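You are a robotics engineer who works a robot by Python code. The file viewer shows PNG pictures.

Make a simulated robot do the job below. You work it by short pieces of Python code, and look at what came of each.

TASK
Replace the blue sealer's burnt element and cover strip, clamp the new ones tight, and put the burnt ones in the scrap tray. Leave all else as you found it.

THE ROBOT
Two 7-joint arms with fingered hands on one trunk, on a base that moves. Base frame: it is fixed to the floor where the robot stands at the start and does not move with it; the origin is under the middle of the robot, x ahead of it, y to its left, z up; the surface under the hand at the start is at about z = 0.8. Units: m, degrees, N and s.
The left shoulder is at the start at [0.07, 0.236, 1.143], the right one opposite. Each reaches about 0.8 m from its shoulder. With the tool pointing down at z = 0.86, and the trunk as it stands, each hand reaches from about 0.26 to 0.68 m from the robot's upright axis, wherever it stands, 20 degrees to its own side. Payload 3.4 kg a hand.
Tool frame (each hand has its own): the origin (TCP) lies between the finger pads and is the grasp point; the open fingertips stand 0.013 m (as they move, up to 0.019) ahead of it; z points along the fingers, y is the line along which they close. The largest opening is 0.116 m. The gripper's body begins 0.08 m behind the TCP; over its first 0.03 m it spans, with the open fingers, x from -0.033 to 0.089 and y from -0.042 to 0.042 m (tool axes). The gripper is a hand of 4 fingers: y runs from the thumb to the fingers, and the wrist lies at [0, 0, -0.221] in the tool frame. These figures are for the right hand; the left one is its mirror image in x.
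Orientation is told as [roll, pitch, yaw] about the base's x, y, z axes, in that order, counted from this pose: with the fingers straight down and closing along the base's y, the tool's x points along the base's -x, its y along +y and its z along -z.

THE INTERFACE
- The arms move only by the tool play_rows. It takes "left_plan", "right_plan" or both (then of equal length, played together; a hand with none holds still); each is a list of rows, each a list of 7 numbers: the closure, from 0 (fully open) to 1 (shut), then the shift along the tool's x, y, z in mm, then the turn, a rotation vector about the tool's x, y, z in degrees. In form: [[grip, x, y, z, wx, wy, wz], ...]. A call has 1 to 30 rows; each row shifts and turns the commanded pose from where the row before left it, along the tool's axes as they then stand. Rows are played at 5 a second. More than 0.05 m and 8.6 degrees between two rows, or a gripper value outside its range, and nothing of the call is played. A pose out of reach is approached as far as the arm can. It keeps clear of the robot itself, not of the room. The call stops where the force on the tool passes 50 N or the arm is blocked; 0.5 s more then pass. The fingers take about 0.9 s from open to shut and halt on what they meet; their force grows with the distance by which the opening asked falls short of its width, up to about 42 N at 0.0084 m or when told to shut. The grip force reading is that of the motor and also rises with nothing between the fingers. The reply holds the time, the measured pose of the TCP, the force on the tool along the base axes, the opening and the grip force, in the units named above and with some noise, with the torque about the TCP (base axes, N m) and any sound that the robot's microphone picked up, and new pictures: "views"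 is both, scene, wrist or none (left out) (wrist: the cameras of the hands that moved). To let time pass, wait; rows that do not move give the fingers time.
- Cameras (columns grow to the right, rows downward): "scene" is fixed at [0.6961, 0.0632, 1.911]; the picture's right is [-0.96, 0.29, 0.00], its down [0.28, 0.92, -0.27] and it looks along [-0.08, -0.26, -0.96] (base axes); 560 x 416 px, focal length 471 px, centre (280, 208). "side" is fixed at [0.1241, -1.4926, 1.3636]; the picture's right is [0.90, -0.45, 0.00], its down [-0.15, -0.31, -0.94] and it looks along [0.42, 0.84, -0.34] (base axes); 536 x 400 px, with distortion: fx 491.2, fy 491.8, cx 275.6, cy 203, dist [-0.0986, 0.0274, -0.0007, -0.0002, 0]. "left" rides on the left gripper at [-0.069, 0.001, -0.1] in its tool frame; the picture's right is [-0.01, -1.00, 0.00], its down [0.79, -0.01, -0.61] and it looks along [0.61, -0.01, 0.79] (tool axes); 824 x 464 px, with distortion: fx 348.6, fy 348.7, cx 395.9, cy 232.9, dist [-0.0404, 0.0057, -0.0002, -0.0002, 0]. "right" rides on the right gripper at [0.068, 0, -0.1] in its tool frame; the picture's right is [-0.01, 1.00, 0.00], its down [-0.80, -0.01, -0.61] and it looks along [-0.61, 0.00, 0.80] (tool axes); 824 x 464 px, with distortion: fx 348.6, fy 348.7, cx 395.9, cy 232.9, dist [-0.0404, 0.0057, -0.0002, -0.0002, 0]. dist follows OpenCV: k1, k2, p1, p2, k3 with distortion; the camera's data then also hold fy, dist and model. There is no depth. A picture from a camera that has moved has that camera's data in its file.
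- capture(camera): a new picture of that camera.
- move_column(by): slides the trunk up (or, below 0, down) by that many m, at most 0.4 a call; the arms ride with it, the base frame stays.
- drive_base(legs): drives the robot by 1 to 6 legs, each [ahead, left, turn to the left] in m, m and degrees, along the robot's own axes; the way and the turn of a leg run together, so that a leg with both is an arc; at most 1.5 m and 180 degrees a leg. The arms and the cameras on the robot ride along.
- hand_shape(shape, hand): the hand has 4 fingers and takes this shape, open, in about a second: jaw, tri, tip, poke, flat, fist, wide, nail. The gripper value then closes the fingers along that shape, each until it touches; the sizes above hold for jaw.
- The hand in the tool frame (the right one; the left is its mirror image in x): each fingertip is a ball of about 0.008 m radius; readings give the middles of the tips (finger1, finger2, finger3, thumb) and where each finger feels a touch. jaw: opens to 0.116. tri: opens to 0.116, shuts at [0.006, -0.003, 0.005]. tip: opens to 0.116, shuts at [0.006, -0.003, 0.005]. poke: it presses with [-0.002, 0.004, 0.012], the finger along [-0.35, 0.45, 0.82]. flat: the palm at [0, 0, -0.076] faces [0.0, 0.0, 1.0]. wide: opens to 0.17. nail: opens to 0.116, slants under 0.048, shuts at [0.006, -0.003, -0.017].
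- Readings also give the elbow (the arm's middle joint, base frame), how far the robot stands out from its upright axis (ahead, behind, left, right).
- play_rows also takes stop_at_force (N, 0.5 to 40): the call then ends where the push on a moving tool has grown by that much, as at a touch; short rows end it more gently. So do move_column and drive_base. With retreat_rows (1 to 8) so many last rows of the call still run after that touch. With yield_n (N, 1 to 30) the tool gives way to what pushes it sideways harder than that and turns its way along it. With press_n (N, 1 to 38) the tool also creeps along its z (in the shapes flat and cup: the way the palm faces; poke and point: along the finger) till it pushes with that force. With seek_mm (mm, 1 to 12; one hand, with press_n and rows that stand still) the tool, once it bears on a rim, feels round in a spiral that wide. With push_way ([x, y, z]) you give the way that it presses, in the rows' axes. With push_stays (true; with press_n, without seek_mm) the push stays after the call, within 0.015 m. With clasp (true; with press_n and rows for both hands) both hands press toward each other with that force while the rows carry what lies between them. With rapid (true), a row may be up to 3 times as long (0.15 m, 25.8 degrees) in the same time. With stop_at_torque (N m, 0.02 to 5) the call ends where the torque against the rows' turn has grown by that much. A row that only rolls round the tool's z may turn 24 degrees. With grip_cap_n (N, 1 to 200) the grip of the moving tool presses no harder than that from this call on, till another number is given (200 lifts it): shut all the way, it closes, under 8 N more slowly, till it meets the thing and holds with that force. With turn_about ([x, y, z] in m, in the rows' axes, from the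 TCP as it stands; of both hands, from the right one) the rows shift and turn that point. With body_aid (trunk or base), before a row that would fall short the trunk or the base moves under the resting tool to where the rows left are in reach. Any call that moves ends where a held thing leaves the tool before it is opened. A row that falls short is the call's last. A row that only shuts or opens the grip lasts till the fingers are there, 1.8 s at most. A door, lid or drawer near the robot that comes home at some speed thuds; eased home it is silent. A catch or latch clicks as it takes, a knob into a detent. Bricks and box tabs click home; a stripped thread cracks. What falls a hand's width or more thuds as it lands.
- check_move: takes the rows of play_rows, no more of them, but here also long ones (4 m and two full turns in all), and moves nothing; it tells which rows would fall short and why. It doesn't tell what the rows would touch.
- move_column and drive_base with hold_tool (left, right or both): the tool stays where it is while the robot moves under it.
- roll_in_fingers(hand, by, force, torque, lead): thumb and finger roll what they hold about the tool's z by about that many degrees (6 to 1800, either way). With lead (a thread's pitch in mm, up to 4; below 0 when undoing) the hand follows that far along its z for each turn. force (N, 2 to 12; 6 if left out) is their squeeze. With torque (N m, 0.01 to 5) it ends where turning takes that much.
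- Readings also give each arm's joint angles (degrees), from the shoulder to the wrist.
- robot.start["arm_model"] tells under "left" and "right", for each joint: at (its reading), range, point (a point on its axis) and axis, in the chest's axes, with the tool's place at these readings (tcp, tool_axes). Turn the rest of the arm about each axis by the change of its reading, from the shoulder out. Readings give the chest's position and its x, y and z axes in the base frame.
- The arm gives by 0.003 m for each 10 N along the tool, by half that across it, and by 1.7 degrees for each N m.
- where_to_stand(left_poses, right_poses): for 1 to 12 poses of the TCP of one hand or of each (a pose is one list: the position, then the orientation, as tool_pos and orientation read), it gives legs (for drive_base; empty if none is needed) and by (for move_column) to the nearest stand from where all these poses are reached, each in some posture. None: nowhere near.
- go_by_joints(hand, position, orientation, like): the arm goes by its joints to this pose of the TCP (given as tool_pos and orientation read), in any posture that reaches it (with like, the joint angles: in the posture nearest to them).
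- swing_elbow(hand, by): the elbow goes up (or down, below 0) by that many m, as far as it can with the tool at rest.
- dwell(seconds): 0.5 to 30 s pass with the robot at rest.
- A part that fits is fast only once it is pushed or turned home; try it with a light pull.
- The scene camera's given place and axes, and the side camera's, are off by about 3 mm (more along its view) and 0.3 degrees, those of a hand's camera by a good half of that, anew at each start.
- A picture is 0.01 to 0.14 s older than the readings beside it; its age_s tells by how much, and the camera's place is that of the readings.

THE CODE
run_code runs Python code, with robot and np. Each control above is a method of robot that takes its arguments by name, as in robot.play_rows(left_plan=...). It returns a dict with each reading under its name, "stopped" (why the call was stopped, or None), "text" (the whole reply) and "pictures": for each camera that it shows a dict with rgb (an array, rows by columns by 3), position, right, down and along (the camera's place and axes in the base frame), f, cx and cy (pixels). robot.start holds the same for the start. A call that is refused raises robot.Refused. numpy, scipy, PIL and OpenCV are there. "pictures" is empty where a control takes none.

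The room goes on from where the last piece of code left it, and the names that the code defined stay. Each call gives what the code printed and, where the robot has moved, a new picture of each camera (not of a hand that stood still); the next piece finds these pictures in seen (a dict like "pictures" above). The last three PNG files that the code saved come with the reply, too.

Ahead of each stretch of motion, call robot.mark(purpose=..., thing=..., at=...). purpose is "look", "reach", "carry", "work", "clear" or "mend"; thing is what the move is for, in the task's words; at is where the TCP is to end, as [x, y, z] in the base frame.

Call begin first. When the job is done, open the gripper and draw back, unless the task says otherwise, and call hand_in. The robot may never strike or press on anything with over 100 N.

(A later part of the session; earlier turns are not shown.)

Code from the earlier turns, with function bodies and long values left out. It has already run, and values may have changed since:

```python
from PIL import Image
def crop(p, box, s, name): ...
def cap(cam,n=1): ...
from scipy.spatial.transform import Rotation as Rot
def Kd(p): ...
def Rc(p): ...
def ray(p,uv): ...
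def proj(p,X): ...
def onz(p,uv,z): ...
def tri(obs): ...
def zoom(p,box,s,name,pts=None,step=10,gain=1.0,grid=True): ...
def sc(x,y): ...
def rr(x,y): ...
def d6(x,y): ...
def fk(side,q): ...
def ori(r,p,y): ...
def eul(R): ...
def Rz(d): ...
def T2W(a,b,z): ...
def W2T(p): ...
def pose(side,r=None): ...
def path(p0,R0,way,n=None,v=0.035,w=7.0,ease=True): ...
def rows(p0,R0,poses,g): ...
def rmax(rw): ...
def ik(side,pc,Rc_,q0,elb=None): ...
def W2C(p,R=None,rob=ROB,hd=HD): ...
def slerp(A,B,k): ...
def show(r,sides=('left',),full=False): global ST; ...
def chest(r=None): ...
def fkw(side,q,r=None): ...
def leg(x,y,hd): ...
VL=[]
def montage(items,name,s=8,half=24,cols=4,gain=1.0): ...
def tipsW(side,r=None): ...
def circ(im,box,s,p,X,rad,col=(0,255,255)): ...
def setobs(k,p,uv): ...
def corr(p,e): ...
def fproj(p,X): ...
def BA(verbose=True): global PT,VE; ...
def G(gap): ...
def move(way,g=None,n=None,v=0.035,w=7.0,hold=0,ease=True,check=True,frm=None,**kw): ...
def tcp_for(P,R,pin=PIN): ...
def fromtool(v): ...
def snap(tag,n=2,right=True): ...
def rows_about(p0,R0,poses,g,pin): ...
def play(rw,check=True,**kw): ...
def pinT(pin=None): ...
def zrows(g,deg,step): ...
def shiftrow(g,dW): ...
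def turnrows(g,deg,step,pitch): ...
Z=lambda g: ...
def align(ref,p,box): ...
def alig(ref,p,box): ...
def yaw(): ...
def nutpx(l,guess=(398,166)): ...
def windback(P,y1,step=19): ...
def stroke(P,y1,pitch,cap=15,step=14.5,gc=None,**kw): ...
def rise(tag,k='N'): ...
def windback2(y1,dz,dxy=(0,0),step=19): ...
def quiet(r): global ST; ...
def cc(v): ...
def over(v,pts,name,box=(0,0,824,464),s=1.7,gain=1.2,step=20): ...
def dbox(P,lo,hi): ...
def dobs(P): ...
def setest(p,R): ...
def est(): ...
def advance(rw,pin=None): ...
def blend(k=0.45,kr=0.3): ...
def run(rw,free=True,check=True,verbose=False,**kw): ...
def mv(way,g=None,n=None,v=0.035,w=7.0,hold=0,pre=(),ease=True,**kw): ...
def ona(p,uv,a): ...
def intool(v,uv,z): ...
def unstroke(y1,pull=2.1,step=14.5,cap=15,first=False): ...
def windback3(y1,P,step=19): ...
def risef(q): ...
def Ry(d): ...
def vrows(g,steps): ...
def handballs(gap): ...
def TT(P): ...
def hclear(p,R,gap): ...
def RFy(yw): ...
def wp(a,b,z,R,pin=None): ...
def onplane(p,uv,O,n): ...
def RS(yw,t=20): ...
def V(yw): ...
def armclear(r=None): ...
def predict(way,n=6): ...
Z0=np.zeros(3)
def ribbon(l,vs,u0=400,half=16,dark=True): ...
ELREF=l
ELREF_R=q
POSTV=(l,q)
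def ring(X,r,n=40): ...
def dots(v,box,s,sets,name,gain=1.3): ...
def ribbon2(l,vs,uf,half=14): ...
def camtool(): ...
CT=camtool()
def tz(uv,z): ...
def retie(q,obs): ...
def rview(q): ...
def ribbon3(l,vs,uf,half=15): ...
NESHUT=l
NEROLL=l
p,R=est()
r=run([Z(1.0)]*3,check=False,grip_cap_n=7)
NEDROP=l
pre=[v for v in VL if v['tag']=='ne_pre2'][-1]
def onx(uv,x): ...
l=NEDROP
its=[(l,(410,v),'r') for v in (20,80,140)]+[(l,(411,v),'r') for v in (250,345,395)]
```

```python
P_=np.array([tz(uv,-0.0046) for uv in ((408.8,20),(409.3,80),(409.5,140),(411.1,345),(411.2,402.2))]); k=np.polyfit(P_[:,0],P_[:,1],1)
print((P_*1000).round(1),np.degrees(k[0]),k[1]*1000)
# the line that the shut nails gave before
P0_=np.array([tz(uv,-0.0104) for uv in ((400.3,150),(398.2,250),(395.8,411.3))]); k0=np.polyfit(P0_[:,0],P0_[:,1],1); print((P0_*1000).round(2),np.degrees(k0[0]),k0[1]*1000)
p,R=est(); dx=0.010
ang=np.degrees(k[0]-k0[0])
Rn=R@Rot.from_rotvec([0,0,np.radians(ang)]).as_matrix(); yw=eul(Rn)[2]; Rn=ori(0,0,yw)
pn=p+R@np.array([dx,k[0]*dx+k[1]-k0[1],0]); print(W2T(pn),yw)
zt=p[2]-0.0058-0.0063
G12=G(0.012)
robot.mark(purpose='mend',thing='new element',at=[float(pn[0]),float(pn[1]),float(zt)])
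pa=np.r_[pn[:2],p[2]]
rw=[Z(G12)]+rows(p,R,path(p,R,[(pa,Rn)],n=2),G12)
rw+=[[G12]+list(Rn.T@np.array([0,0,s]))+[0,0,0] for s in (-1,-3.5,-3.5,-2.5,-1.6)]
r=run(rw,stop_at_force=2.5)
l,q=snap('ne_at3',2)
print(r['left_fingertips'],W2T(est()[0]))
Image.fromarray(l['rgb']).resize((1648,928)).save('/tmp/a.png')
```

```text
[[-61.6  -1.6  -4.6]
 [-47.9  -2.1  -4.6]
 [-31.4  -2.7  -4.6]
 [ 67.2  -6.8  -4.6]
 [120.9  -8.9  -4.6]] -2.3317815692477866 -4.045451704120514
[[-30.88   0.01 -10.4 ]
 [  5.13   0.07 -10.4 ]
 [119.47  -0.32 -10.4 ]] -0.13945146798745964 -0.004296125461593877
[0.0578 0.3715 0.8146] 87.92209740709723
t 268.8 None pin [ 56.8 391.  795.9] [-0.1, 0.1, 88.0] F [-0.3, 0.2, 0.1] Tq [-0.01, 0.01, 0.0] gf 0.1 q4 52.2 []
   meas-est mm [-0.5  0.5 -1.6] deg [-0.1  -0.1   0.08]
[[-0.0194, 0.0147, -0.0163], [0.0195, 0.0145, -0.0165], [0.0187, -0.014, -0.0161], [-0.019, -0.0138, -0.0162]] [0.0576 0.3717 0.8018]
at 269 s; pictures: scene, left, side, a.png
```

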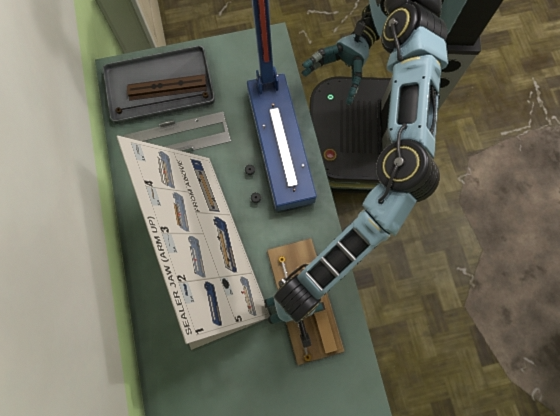

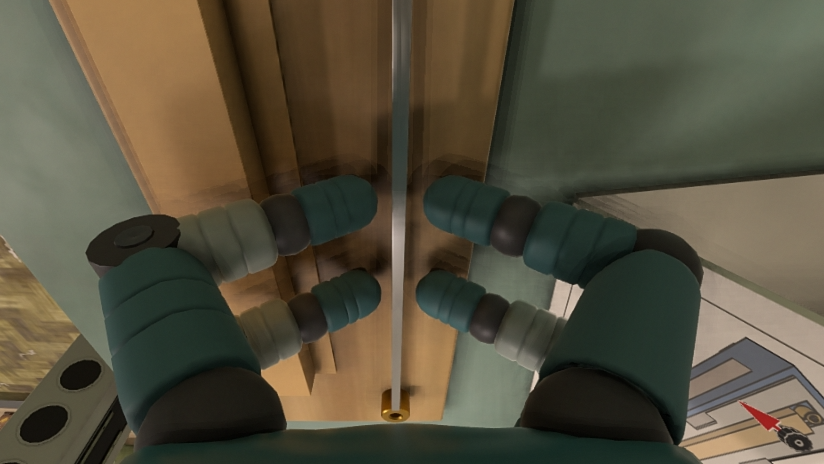

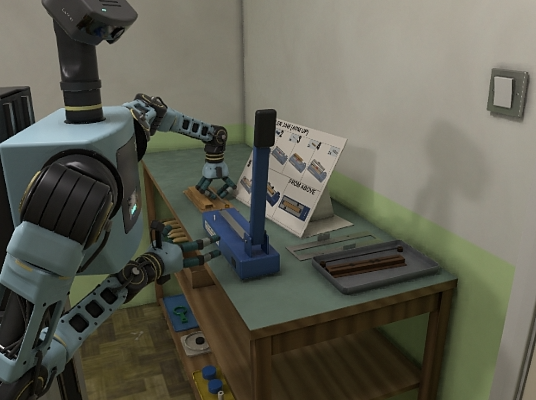

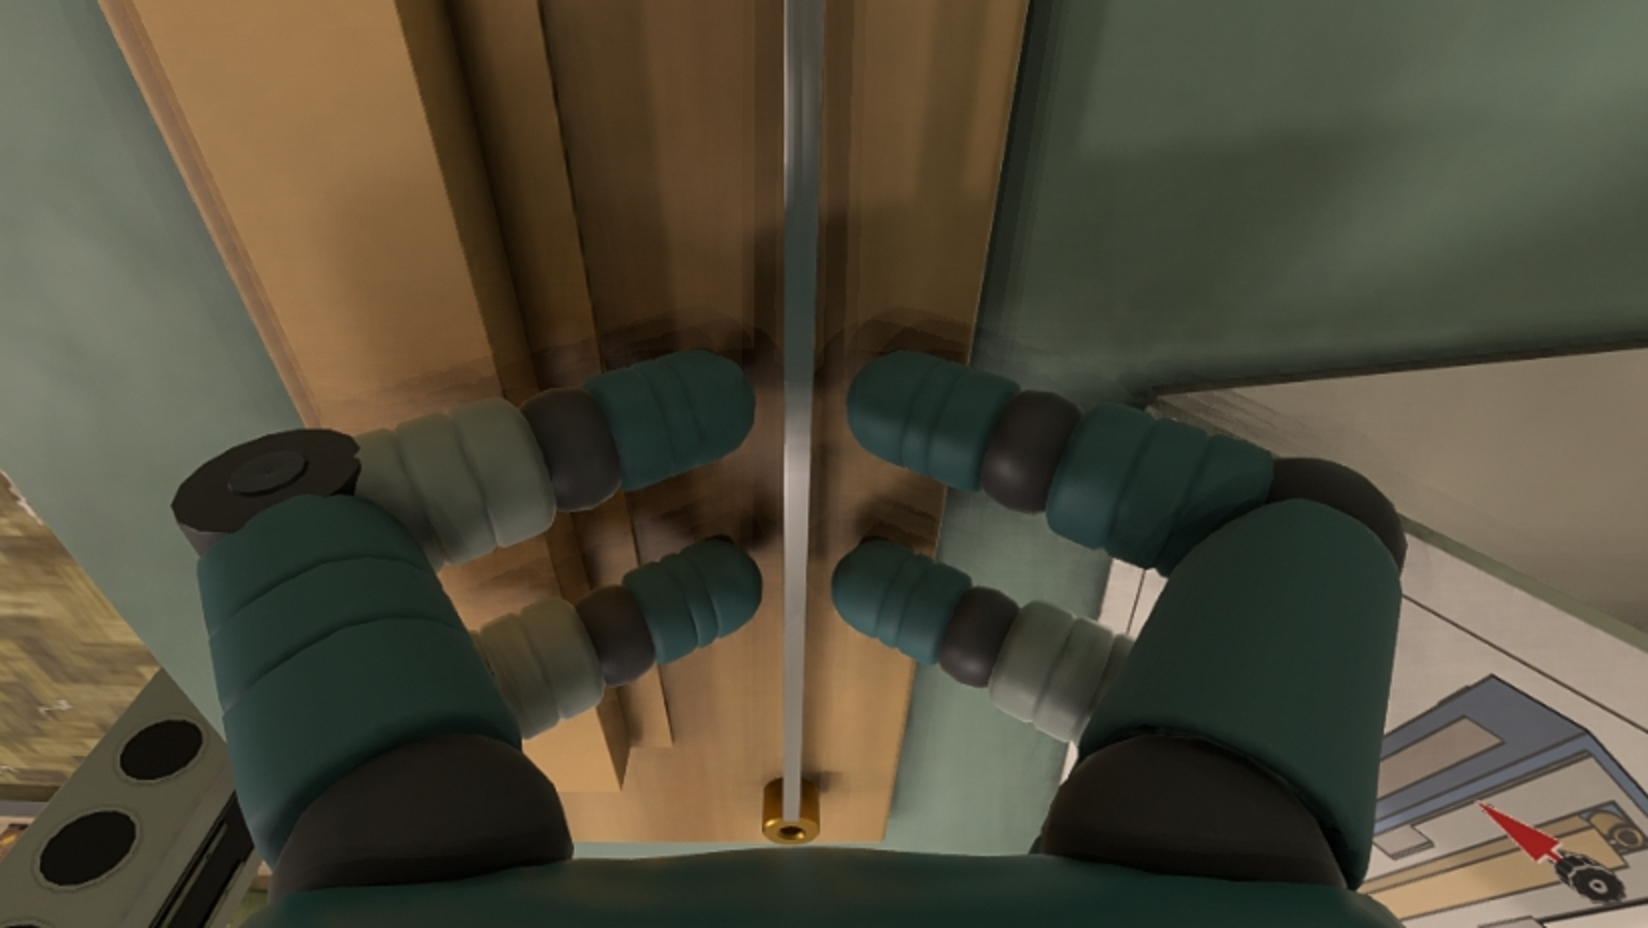

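```python
print(ribbon3(l,[10,100,150],lambda v:401.5-v*0.012,half=17))
pre=[v for v in VL if v['tag']=='ne_pre2'][-1]; print(ribbon3(pre,[10,100,150],lambda v:401-v*0.012,half=17))
NEAT3=l
r=run([Z(1.0)]*5,grip_cap_n=6,check=False)
l,q=snap('ne_shut2',2)
print(r['left_finger_gap'],r['left_fingertips'],[x for x in r['text'].split('\n') if 'touch' in x])
montage([(NEAT3,(396,405),'open'),(l,(396,405),'shut'),(l,(399,285),'shut')],'/tmp/b.png',s=10,half=24,cols=3,gain=1.3)
Image.fromarray(l['rgb']).resize((1648,928)).save('/tmp/a.png')
```

```text
[[401.498   10.      20.8061]
 [399.8935 100.      17.6043]
 [399.4088 150.      15.6158]]
[[400.2531  10.      18.064 ]
 [399.2979 100.      15.8221]
 [399.0173 150.      14.2965]]
t 270.6 None pin [ 56.8 390.9 795.8] [-0.1, 0.1, 88.0] F [-0.06, -0.16, -0.1] Tq [-0.01, -0.01, 0.0] gf 5.3 q4 52.3 []
   meas-est mm [-0.3  0.2 -1. ] deg [-0.07 -0.07  0.05]
0.0016 [[-0.0188, 0.0076, -0.0186], [0.019, 0.0076, -0.0169], [0.0187, -0.0085, -0.0182], [-0.0189, -0.0085, -0.0189]] ['left_touch: [[-0.0187, 0.0023, -0.0182], [0.0195, 0.0025, -0.0176], [0.0189, -0.002, -0.0186], [-0.0194, -0.0017, -0.0186]]']
at 271 s; pictures: scene, left, side, b.png, a.png
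```

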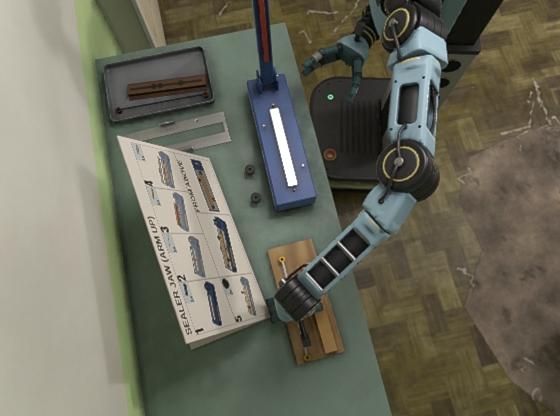

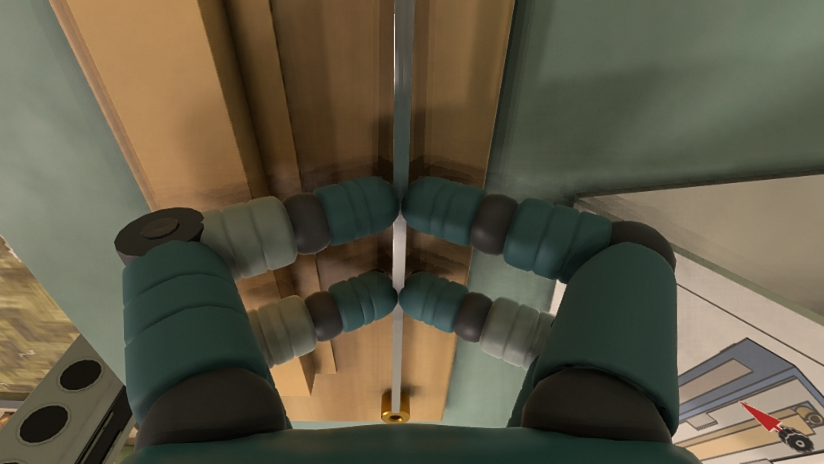

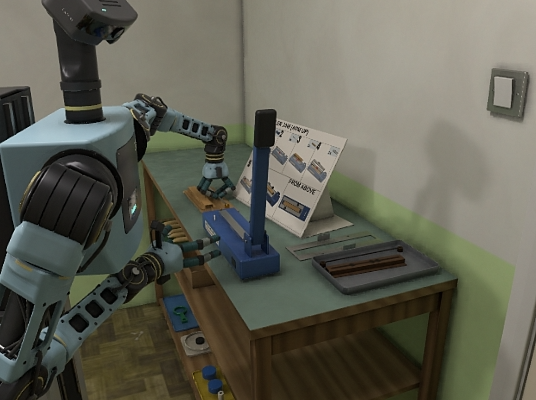

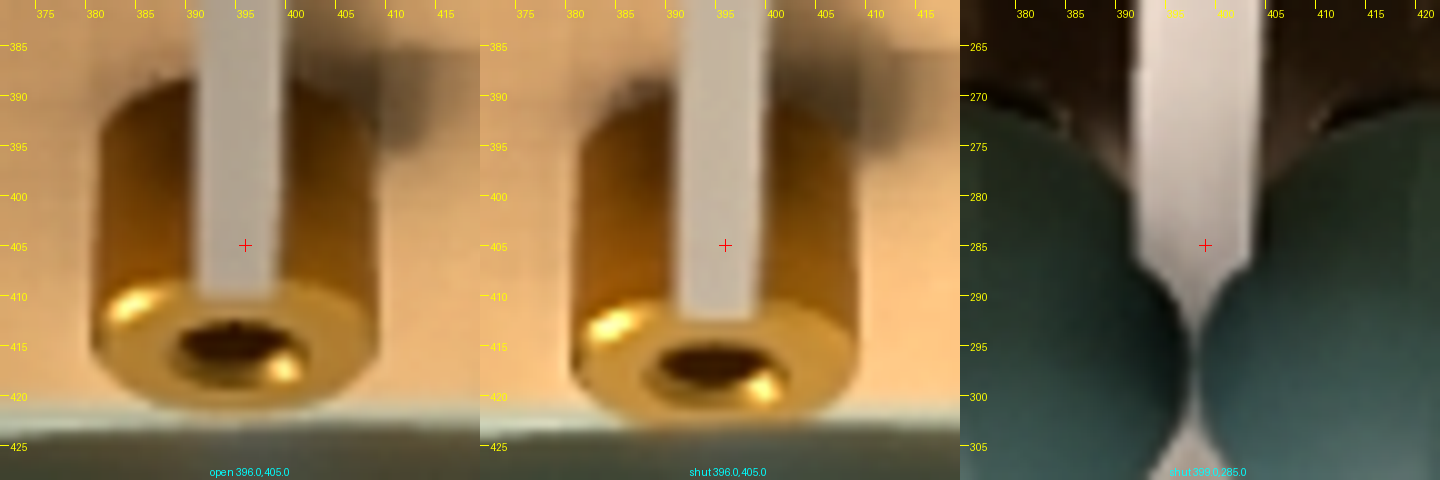

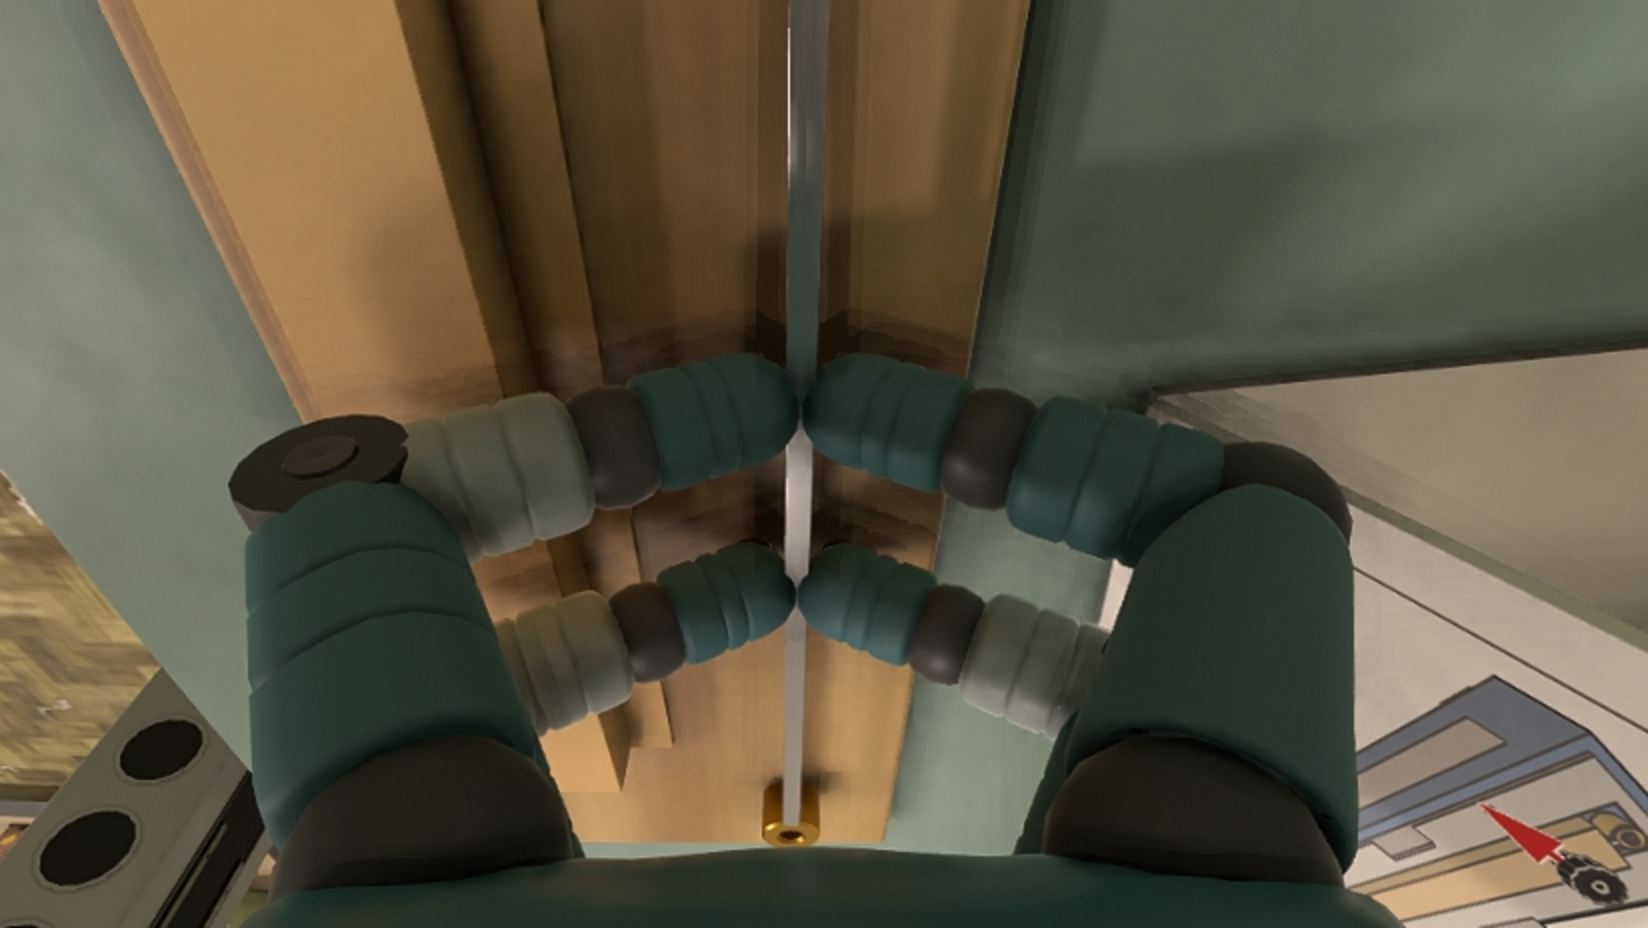

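```python
NESHUT2=l
robot.mark(purpose='carry',thing='new element',at=[float(x) for x in T2W(-0.0029,0.003,0.857)])
r=run(vrows(1.0,[2,4,7,7]),check=False)
l,q=snap('ne_up2',2)
print(r['left_finger_gap'],r['left_fingertips'],[x for x in r['text'].split('\n') if 'touch' in x])
montage([(NESHUT2,(396,405),'shut'),(l,(396,405),'up'),(l,(399,285),'up')],'/tmp/b.png',s=10,half=24,cols=3,gain=1.3)
print(ribbon3(l,[10,100,150],lambda v:403-v*0.018,half=17),ribbon3(NESHUT2,[10,100,150],lambda v:403-v*0.018,half=17))
```

```text
t 271.8 None pin [ 56.8 390.5 815.6] [-0.2, 0.0, 88.0] F [-0.1, 0.8, 0.0] Tq [0.01, -0.01, 0.01] gf 6.7 q4 54.7 []
   meas-est mm [-0.1 -0.3 -0.7] deg [ 0.05 -0.15  0.04]
0.0016 [[-0.0188, 0.0076, -0.0186], [0.019, 0.0076, -0.0169], [0.0187, -0.0085, -0.0182], [-0.0189, -0.0085, -0.0189]] ['left_touch: [[-0.0189, 0.0021, -0.0185], [0.0194, 0.0013, -0.0183], [0.019, -0.0021, -0.0178], [-0.0187, -0.0021, -0.0185]]']
[[403.8429  10.      21.1939]
 [401.2048 100.      16.633 ]
 [398.5078 150.       6.4844]] [[403.7944  10.      20.9844]
 [401.8007 100.      17.2914]
 [400.6641 150.      16.1418]]
at 272 s; pictures: scene, left, side, b.png
```

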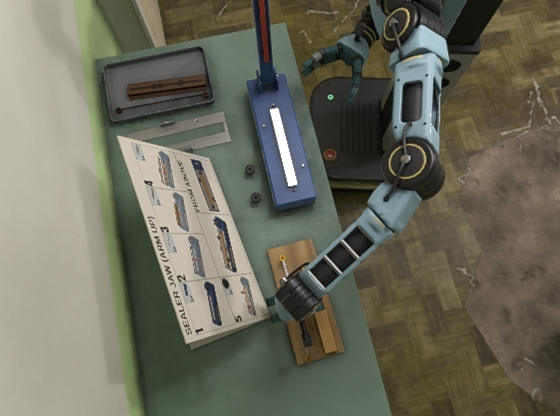

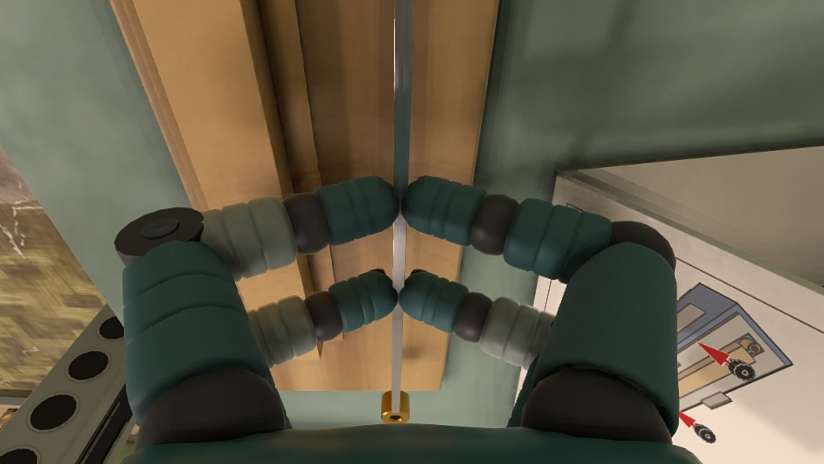

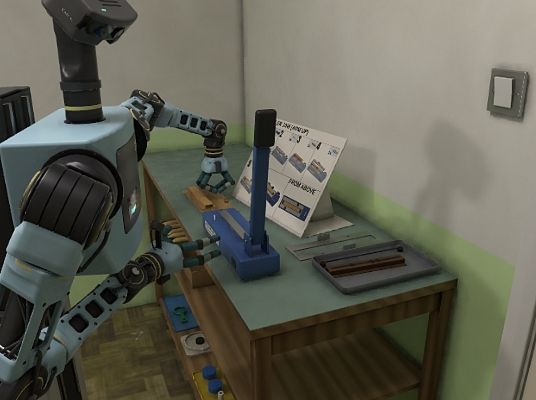

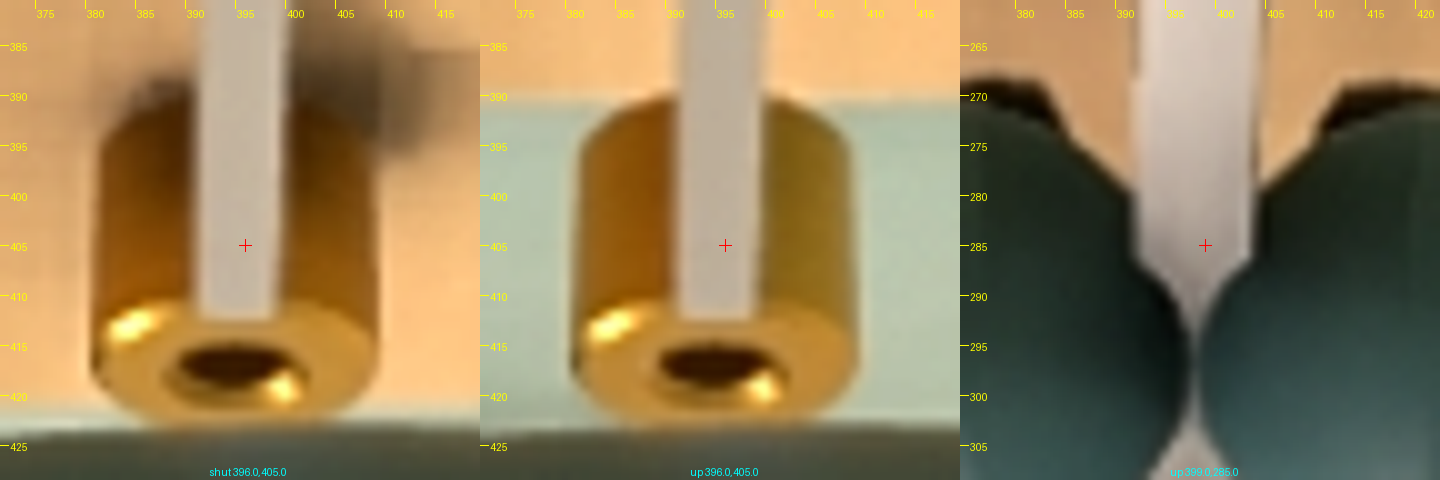

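```python
NEHOLD=l
eye=tz((394.8,418.0),-0.0192); ln=np.array([tz(uv,-0.0192) for uv in ((403.8,10),(401.7,100),(397.8,278),(394.8,418))]); k=np.polyfit(ln[:,0],ln[:,1],1)
print(eye*1000,(ln*1000).round(2),np.degrees(k[0]),k[1]*1000)
lo=ribbon(ELREF,[10,60,110,150,350,380]); print(lo); ln0=np.array([tz(x[:2],-0.0104) for x in lo]); k0=np.polyfit(ln0[:,0],ln0[:,1],1); print(np.degrees(k0[0]),k0[1]*1000, eul(ELREF['pose'][1]))
RE2=ori(0,0,86.5+np.degrees(k[0]-k0[0]))
bt=0.0085-(0.117-eye[0]); print(bt,eul(RE2))
way=[wp(0.052,0.365,0.862,est()[1],Z0),wp(0.035,0.29,0.893,RE2,Z0),wp(0.004,0.10,0.897,RE2,Z0),wp(-0.0032,bt+0.012,0.887,RE2,Z0),wp(-0.0032,bt,0.873,RE2,Z0)]
print(predict(way))
r=mv(way,g=1.0,v=0.024)
l,q=snap('ne_over',3)
Image.fromarray(l['rgb']).resize((1648,928)).save('/tmp/a.png')
zoom(q,(280,40,560,180),5.5,'/tmp/b.png',gain=1.4)
```

```text
[108.0429   0.3229 -19.2   ] [[-64.74   0.02 -19.2 ]
 [-47.01   0.08 -19.2 ]
 [  9.64   0.2  -19.2 ]
 [108.04   0.32 -19.2 ]] 0.09758305778349506 0.15194832869469588
[[402.7814  10.      18.328 ]
 [401.9525  60.      17.2048]
 [400.7293 110.      15.9858]
 [399.9521 150.      14.5157]
 [396.1935 350.       8.7898]
 [395.5592 380.       7.9899]]
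0.030246322516647717 0.08766092471178911 [-0.2  0.2 86.5]
-0.00045711436213655837 [ 0.      0.     86.5673]
(array([ 33., 102., -47., 136., -92.,  74.,  53.]), (array([0.313, 0.204]), array([-0.203,  0.217,  1.181]), array([-0.005,  0.001,  1.095])))
t 276.4 None pin [ -7.   19.8 867.6] [0.0, 0.2, 86.8] F [-0.2, -0.1, 0.2] Tq [0.02, 0.01, -0.02] gf 5.9 q4 136.3 []
   meas-est mm [-3.7  1.2 -0.3] deg [-0.2   0.01  0.23]
at 276 s; pictures: scene, left, side, a.png, b.png
```

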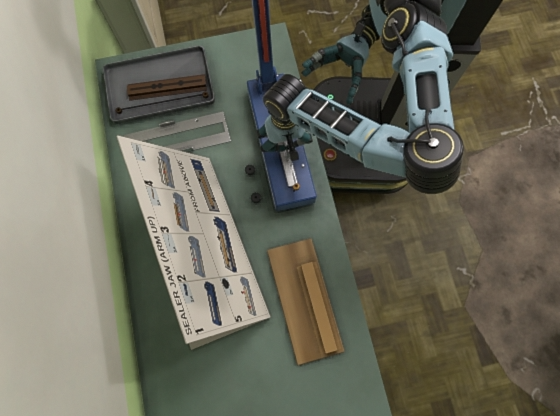

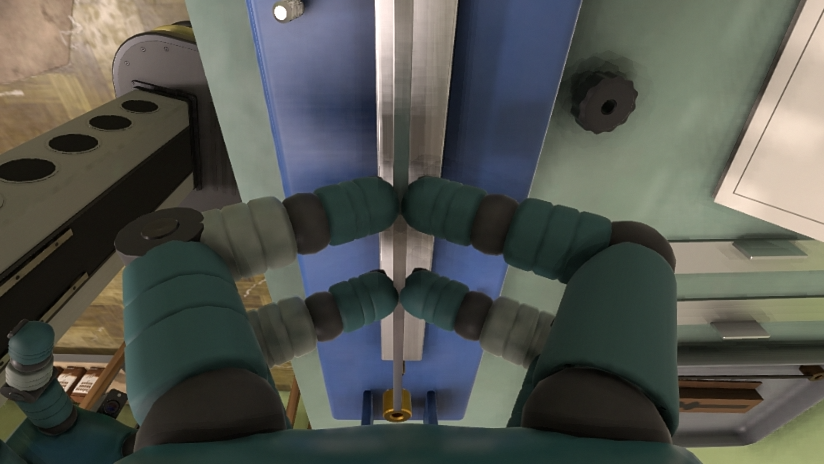

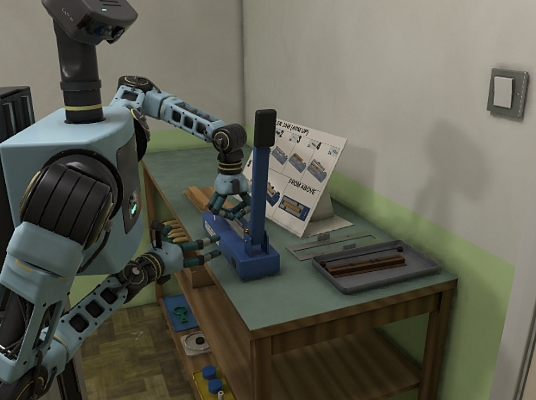

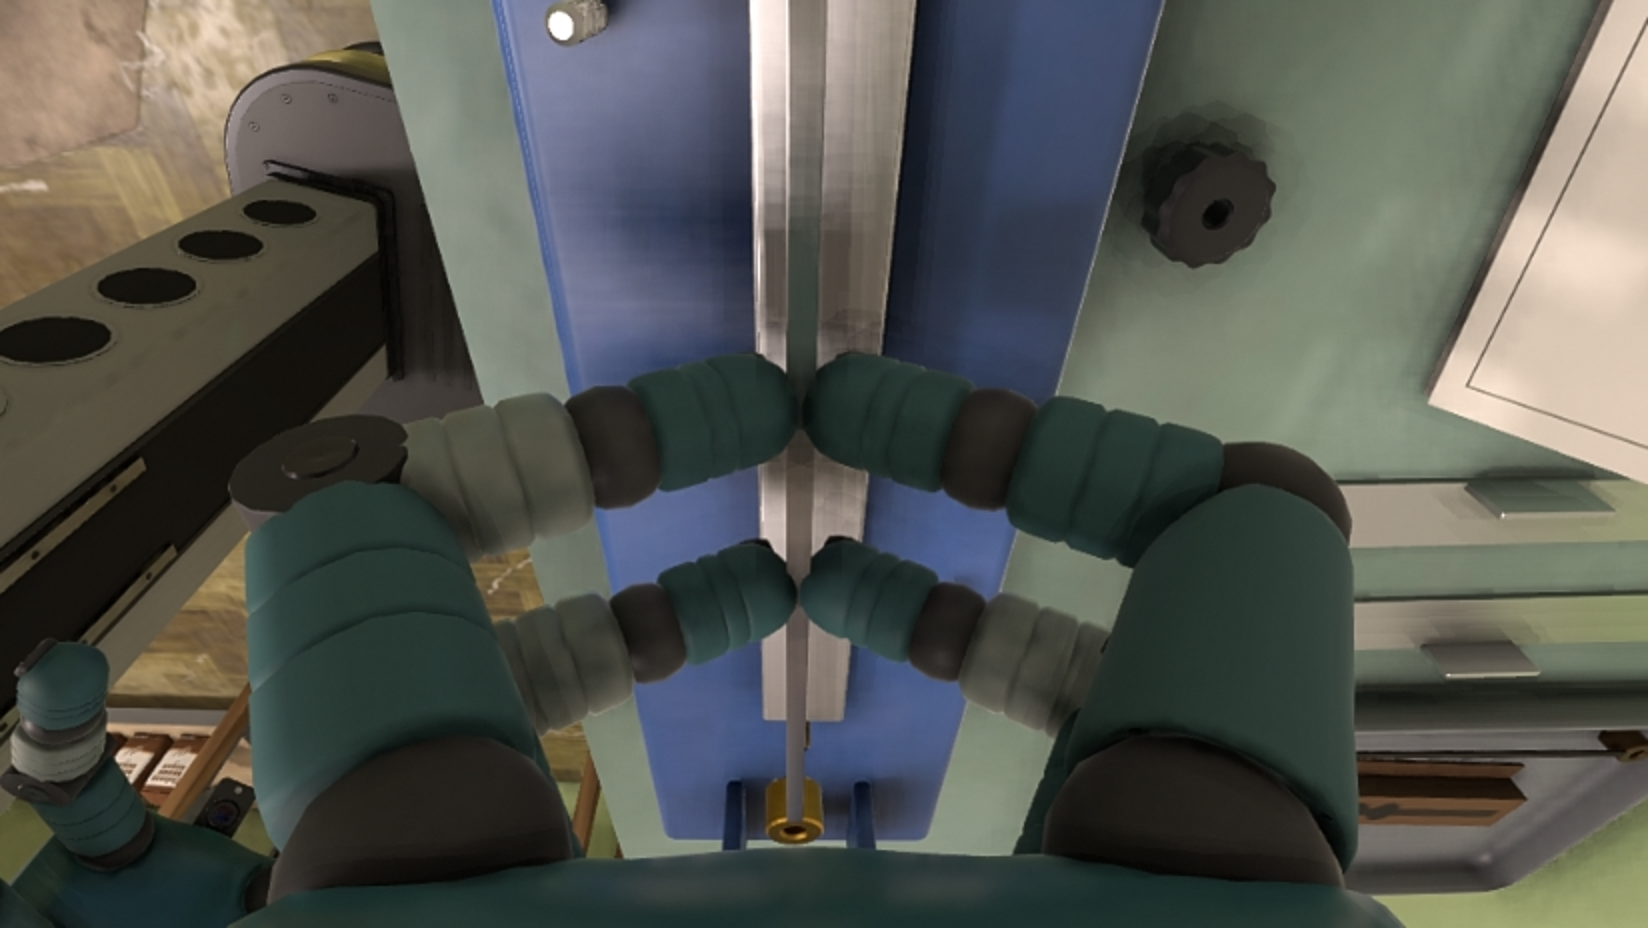

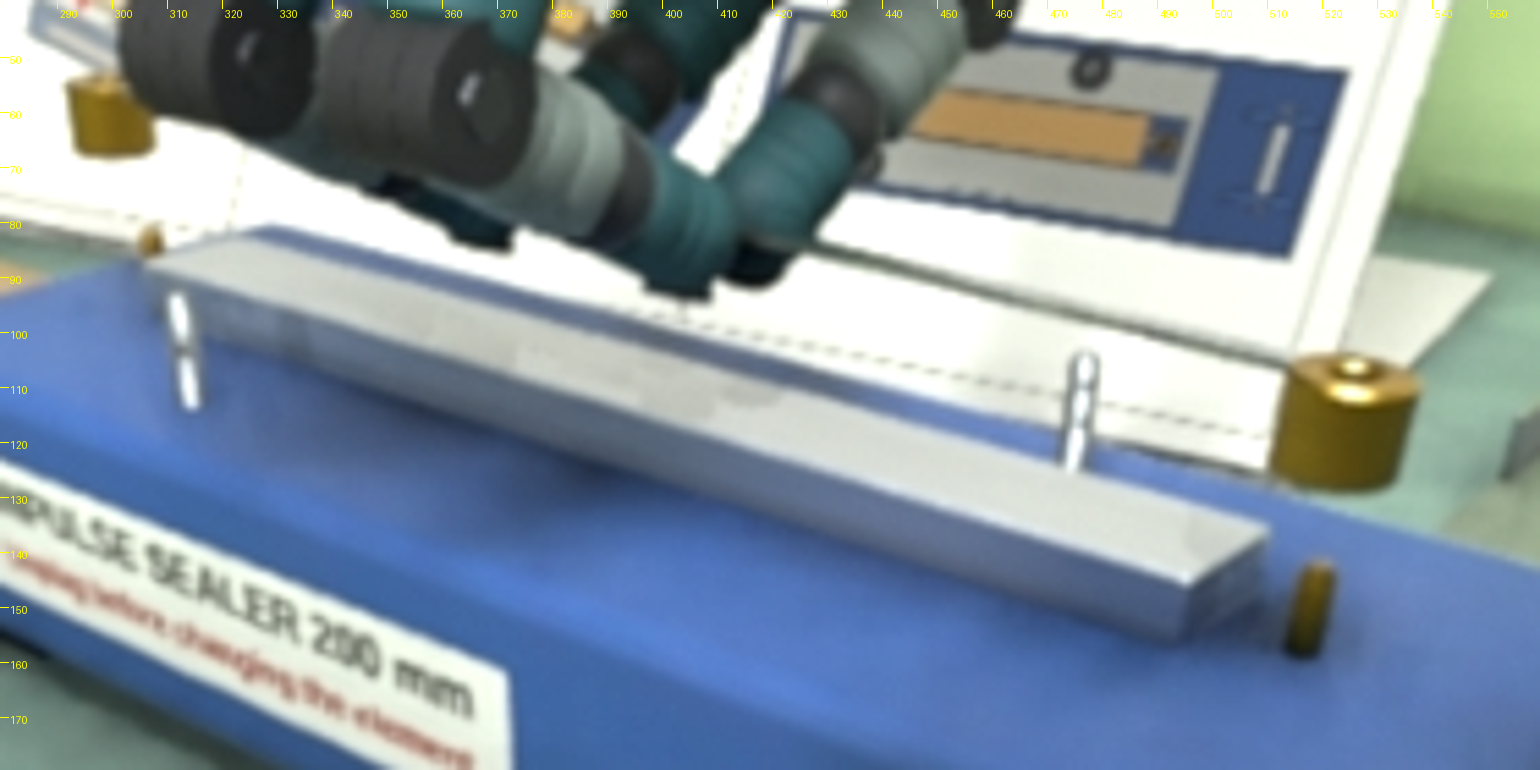

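```python
def edges(l,v,u0,u1,ch=None,hv=2):
    g=l['rgb'].astype(float); g=g.mean(2) if ch is None else g@np.array(ch,float)
    row=g[v-hv:v+hv+1].mean(0); d=np.abs(np.diff(row))[u0:u1]; i=int(np.argmax(d)); a,b=max(i-2,0),min(i+3,len(d)); w=d[a:b]**2
    return u0+0.5+(np.arange(a,b)*w).sum()/w.sum()
def vedge(l,u,v0,v1,ch=None,hv=3):
    return edges({'rgb':l['rgb'].transpose(1,0,2)},u,v0,v1,ch,hv)
RB=(1,0,-1)
def barline(l,spec,endu,endv,zb):
    P_=[];Wd=[]
    for v,ul,ur in spec:
        a=tz((edges(l,v,ul-5,ul+5,(1,1,-0.6)),v),zb); b=tz((edges(l,v,ur-5,ur+5,(1,1,-0.6)),v),zb); P_.append((a+b)/2); Wd.append(abs(a[1]-b[1]))
    P_=np.array(P_); k=np.polyfit(P_[:,0],P_[:,1],1); ve=vedge(l,endu,endv-5,endv+5,(1,1,-0.6))
    return k,tz((endu,ve),zb)[0],(np.array(Wd)*1000).round(2),(P_[:,1]*1000).round(2)
print('old',barline(ELREF,[(10,358,454),(60,360,450),(110,361,446),(160,363,442),(340,373,423),(365,374,421),(388,375,419)],410,396,-0.0095))
zb=pose('left')[0][2]-0.8665; print(zb)
print('now',barline(l,[(10,375,457),(60,376,452),(110,377,448),(160,378,443),(325,381,425),(340,381,424),(353,381,422)],412,360,zb))
montage([(l,(402,v),'r') for v in (25,100,150)]+[(l,(399,335),'r'),(l,(399,375),'post'),(l,(397,408),'eye'),(q,(522,120),'R near'),(q,(303,70),'R far')],'/tmp/a.png',s=8,half=24,cols=4,gain=1.3)
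```

```text
old (array([ 0.0004, -0.0006]), np.float64(0.10457305199629503), array([21.78, 21.72, 21.69, 21.72, 21.58, 21.6 , 21.63]), array([-0.58, -0.59, -0.62, -0.51, -0.51, -0.54, -0.51]))
0.006199999999999983
now (array([ 0.0046, -0.0034]), np.float64(0.09645408561219114), array([21.53, 21.53, 21.49, 21.4 , 21.37, 21.36, 21.38]), array([-3.65, -3.61, -3.53, -3.44, -3.04, -2.98, -2.98]))
at 276 s; pictures: a.png
```

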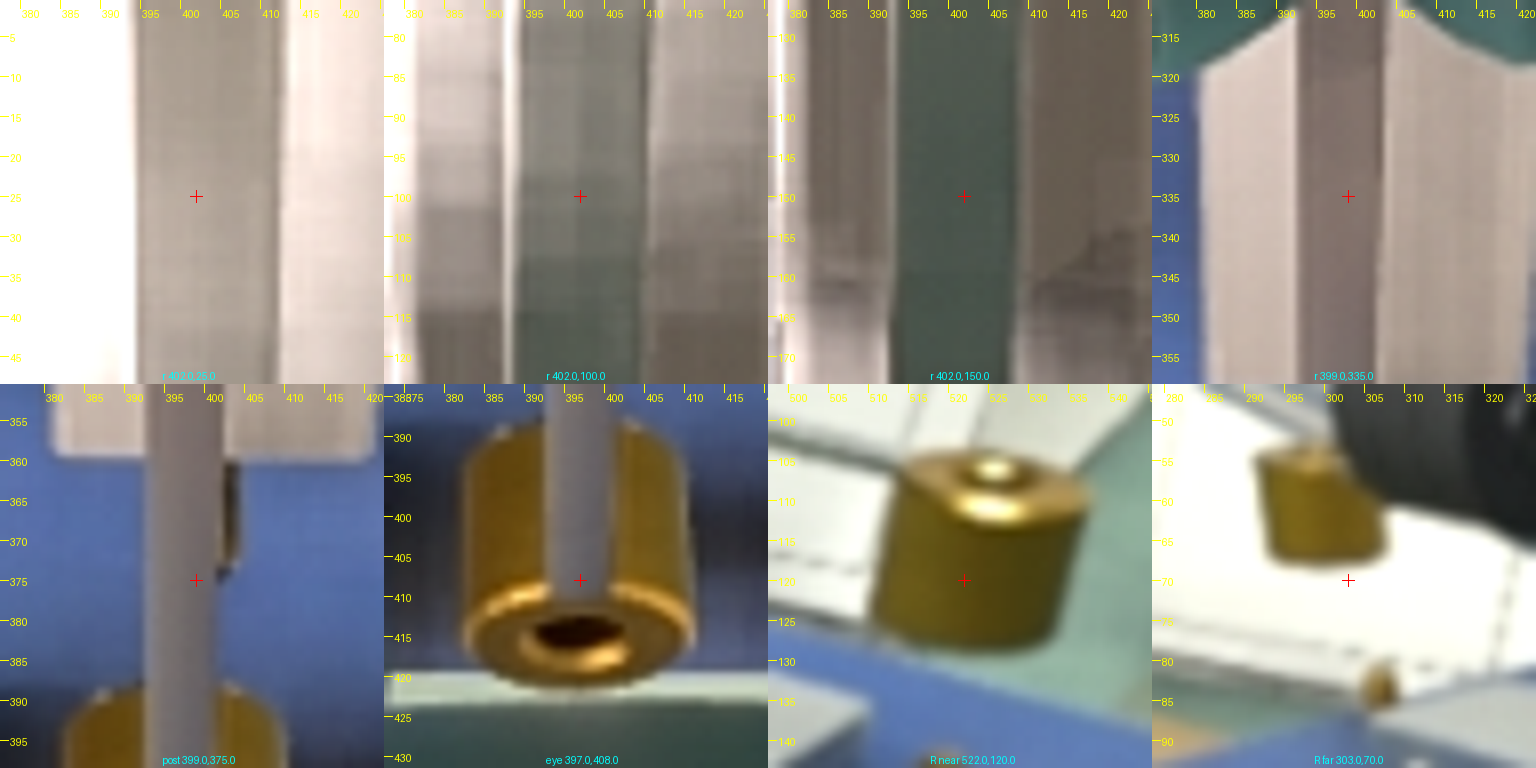

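```python
PA=np.array([-0.0031,-0.1096,0.868]); PB=np.array([-0.0027,0.1161,0.868])
def onaT(w,uv,a):
    o,v=ray(w,uv); oT=W2T(o); vT=W2T(o+v)-oT; return oT+vT*(a-oT[0])/vT[0]
w=rview(q); print(W2T(w['position']), fproj(w,np.array([T2W(*PA),T2W(*PB)])))
def elfit(l,q,lpts,eyeuv,zb,barspec,endv,rn,rf,postn=(519.7,142.3),postf=(306.9,81.2),ze=-0.0179):
    k,xe,wd,_=barline(l,barspec,412,endv,zb); s=21.66/wd.mean(); zb2=-0.1006+(zb+0.1006)*s
    k,xe,wd,_=barline(l,barspec,412,endv,zb2)
    eye=tz(eyeuv,ze); ln=np.array([tz(uv,-0.0195) for uv in lpts]+[eye]); ke=np.polyfit(ln[:,0],ln[:,1],1)
    dyA=np.polyval(ke-k,0.108); dyB=np.polyval(ke-k,-0.118)
    print('zb',zb2,'bar end',xe,'eye',eye,'eye-end',eye[0]-xe,'da A,B mm',-dyA*1000,-dyB*1000,'yaw el-bar (tool z)',np.degrees(ke[0]-k[0]))
    w=rview(q)
    for nm,uv,pu,Pp,da in (('A',rn,postn,PA,-dyA),('B',rf,postf,PB,-dyB)):
        print(nm,'eye top - post top mm',((onaT(w,uv,Pp[0]+da)-onaT(w,pu,Pp[0]))*1000).round(2))
    return k,ke,zb2
k,ke,zb2=elfit(l,q,[(403.4,25),(402.0,100),(400.9,150),(398.0,335)],(396.9,415.3),zb,[(10,375,457),(60,376,452),(110,377,448),(160,378,443),(325,381,425),(340,381,424),(353,381,422)],360,(525.6,108.0),(298.6,55.3))
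print(tz((400,372),zb2-0.0015))
montage([(POSTV[0],(396,345),'post'),(q,(519,148),'postA'),(q,(307,83),'postB'),(ELREF_R,(519,148),'A old'),(ELREF_R,(307,83),'B old')],'/tmp/a.png',s=10,half=24,cols=3,gain=1.3)
```

```text
[-0.2167 -0.19    0.9602] [[519.7464 142.3608]
 [306.402   81.1984]]
zb 0.007310275889644127 bar end 0.09819240894666491 eye [ 0.1079 -0.0007 -0.0179] eye-end 0.009736338400512523 da A,B mm -2.240725358375037 -4.326569088160848 yaw el-bar (tool z) -0.528805497524571
A eye top - post top mm [-2.24  0.18 22.82]
B eye top - post top mm [-4.33  1.13 24.17]
[ 0.1075 -0.0026  0.0058]
at 276 s; pictures: a.png
```

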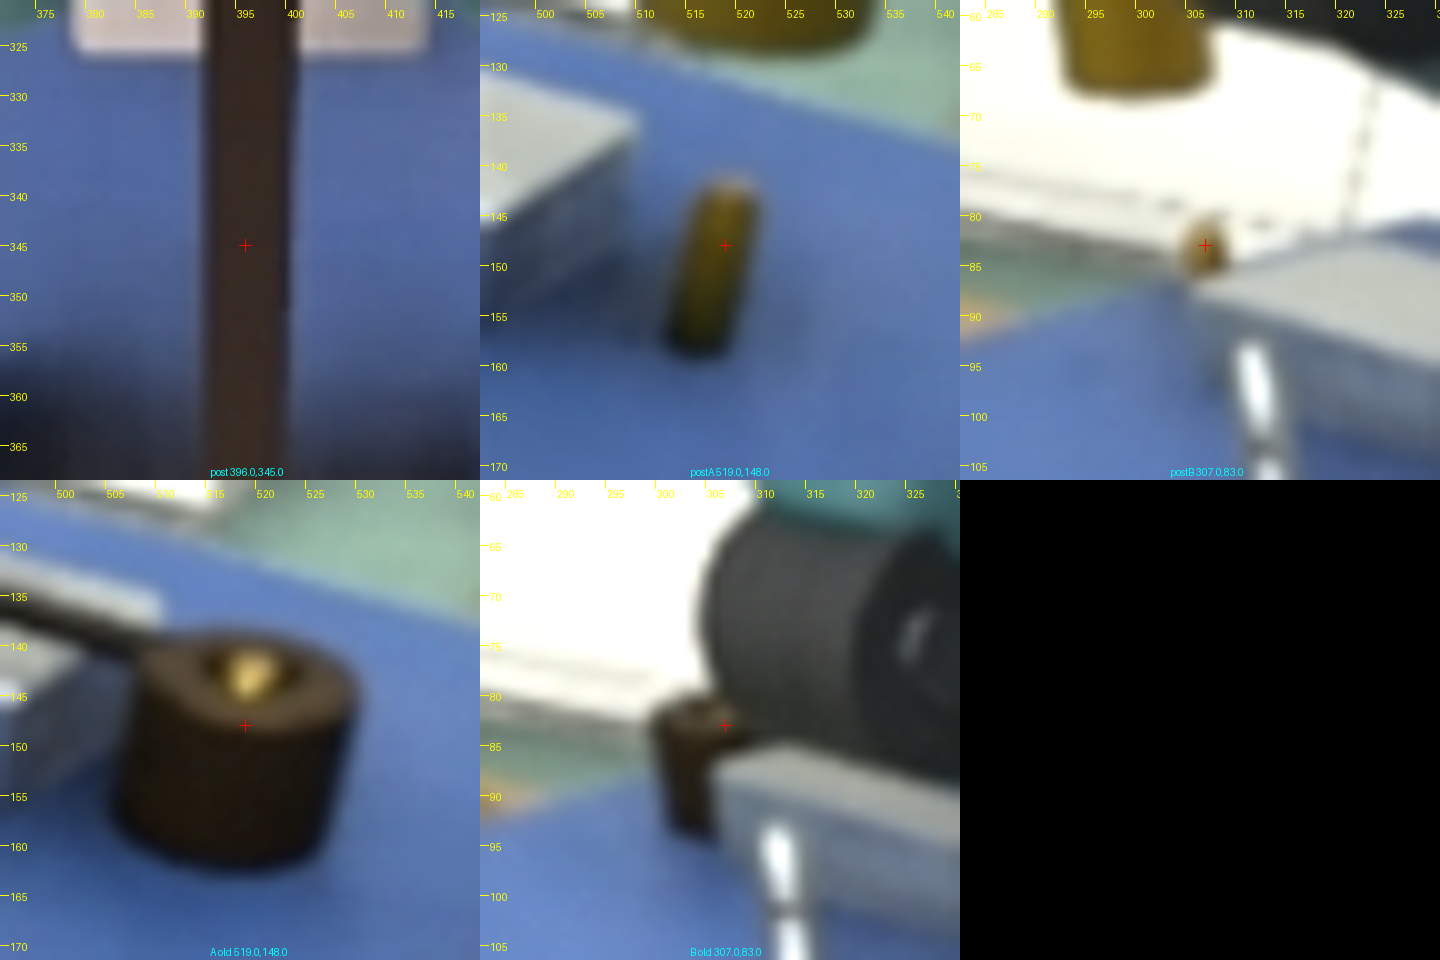

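```python
AT=Rz(-3.5)  # T axes in the world
print(AT@[1,0,0],T2W(1,0,0)-T2W(0,0,0))
def relmove(d,rot=(0,0,0),about=None):
    """d: mm in T axes; rot: deg about T axes"""
    p,R=est(); Q=Rot.from_rotvec(np.radians(AT@np.array(rot,float))).as_matrix(); c=p if about is None else p+R@np.array(about)
    return (c+Q@(p-c)+AT@np.array(d,float)/1000,Q@R)
tg=relmove((3.25,-0.1,-10),(-0.35,0,-0.53),about=(-0.005,0,-0.012))
r=mv([tg],g=1.0,n=3,hold=1,free=False)
l,q=snap('ne_over2',3)
zoom(l,(340,0,480,440),3,'/tmp/c.png',gain=1.2,step=20)
montage([(l,(402,v),'r') for v in (25,100,150)]+[(l,(397,340),'r'),(l,(397,385),'post'),(l,(397,408),'eye'),(q,(520,135),'R near'),(q,(305,76),'R far')],'/tmp/a.png',s=8,half=24,cols=4,gain=1.3)
```

```text
[ 0.9981 -0.061   0.    ] [ 0.9981 -0.061   0.    ]
t 277.4 None pin [ -1.2  19.6 859. ] [0.0, 0.2, 86.2] F [0.1, -0.1, -0.2] Tq [0.03, -0.01, -0.02] gf 6.2 q4 134.9 []
at 277 s; pictures: scene, left, side, c.png, a.png
```

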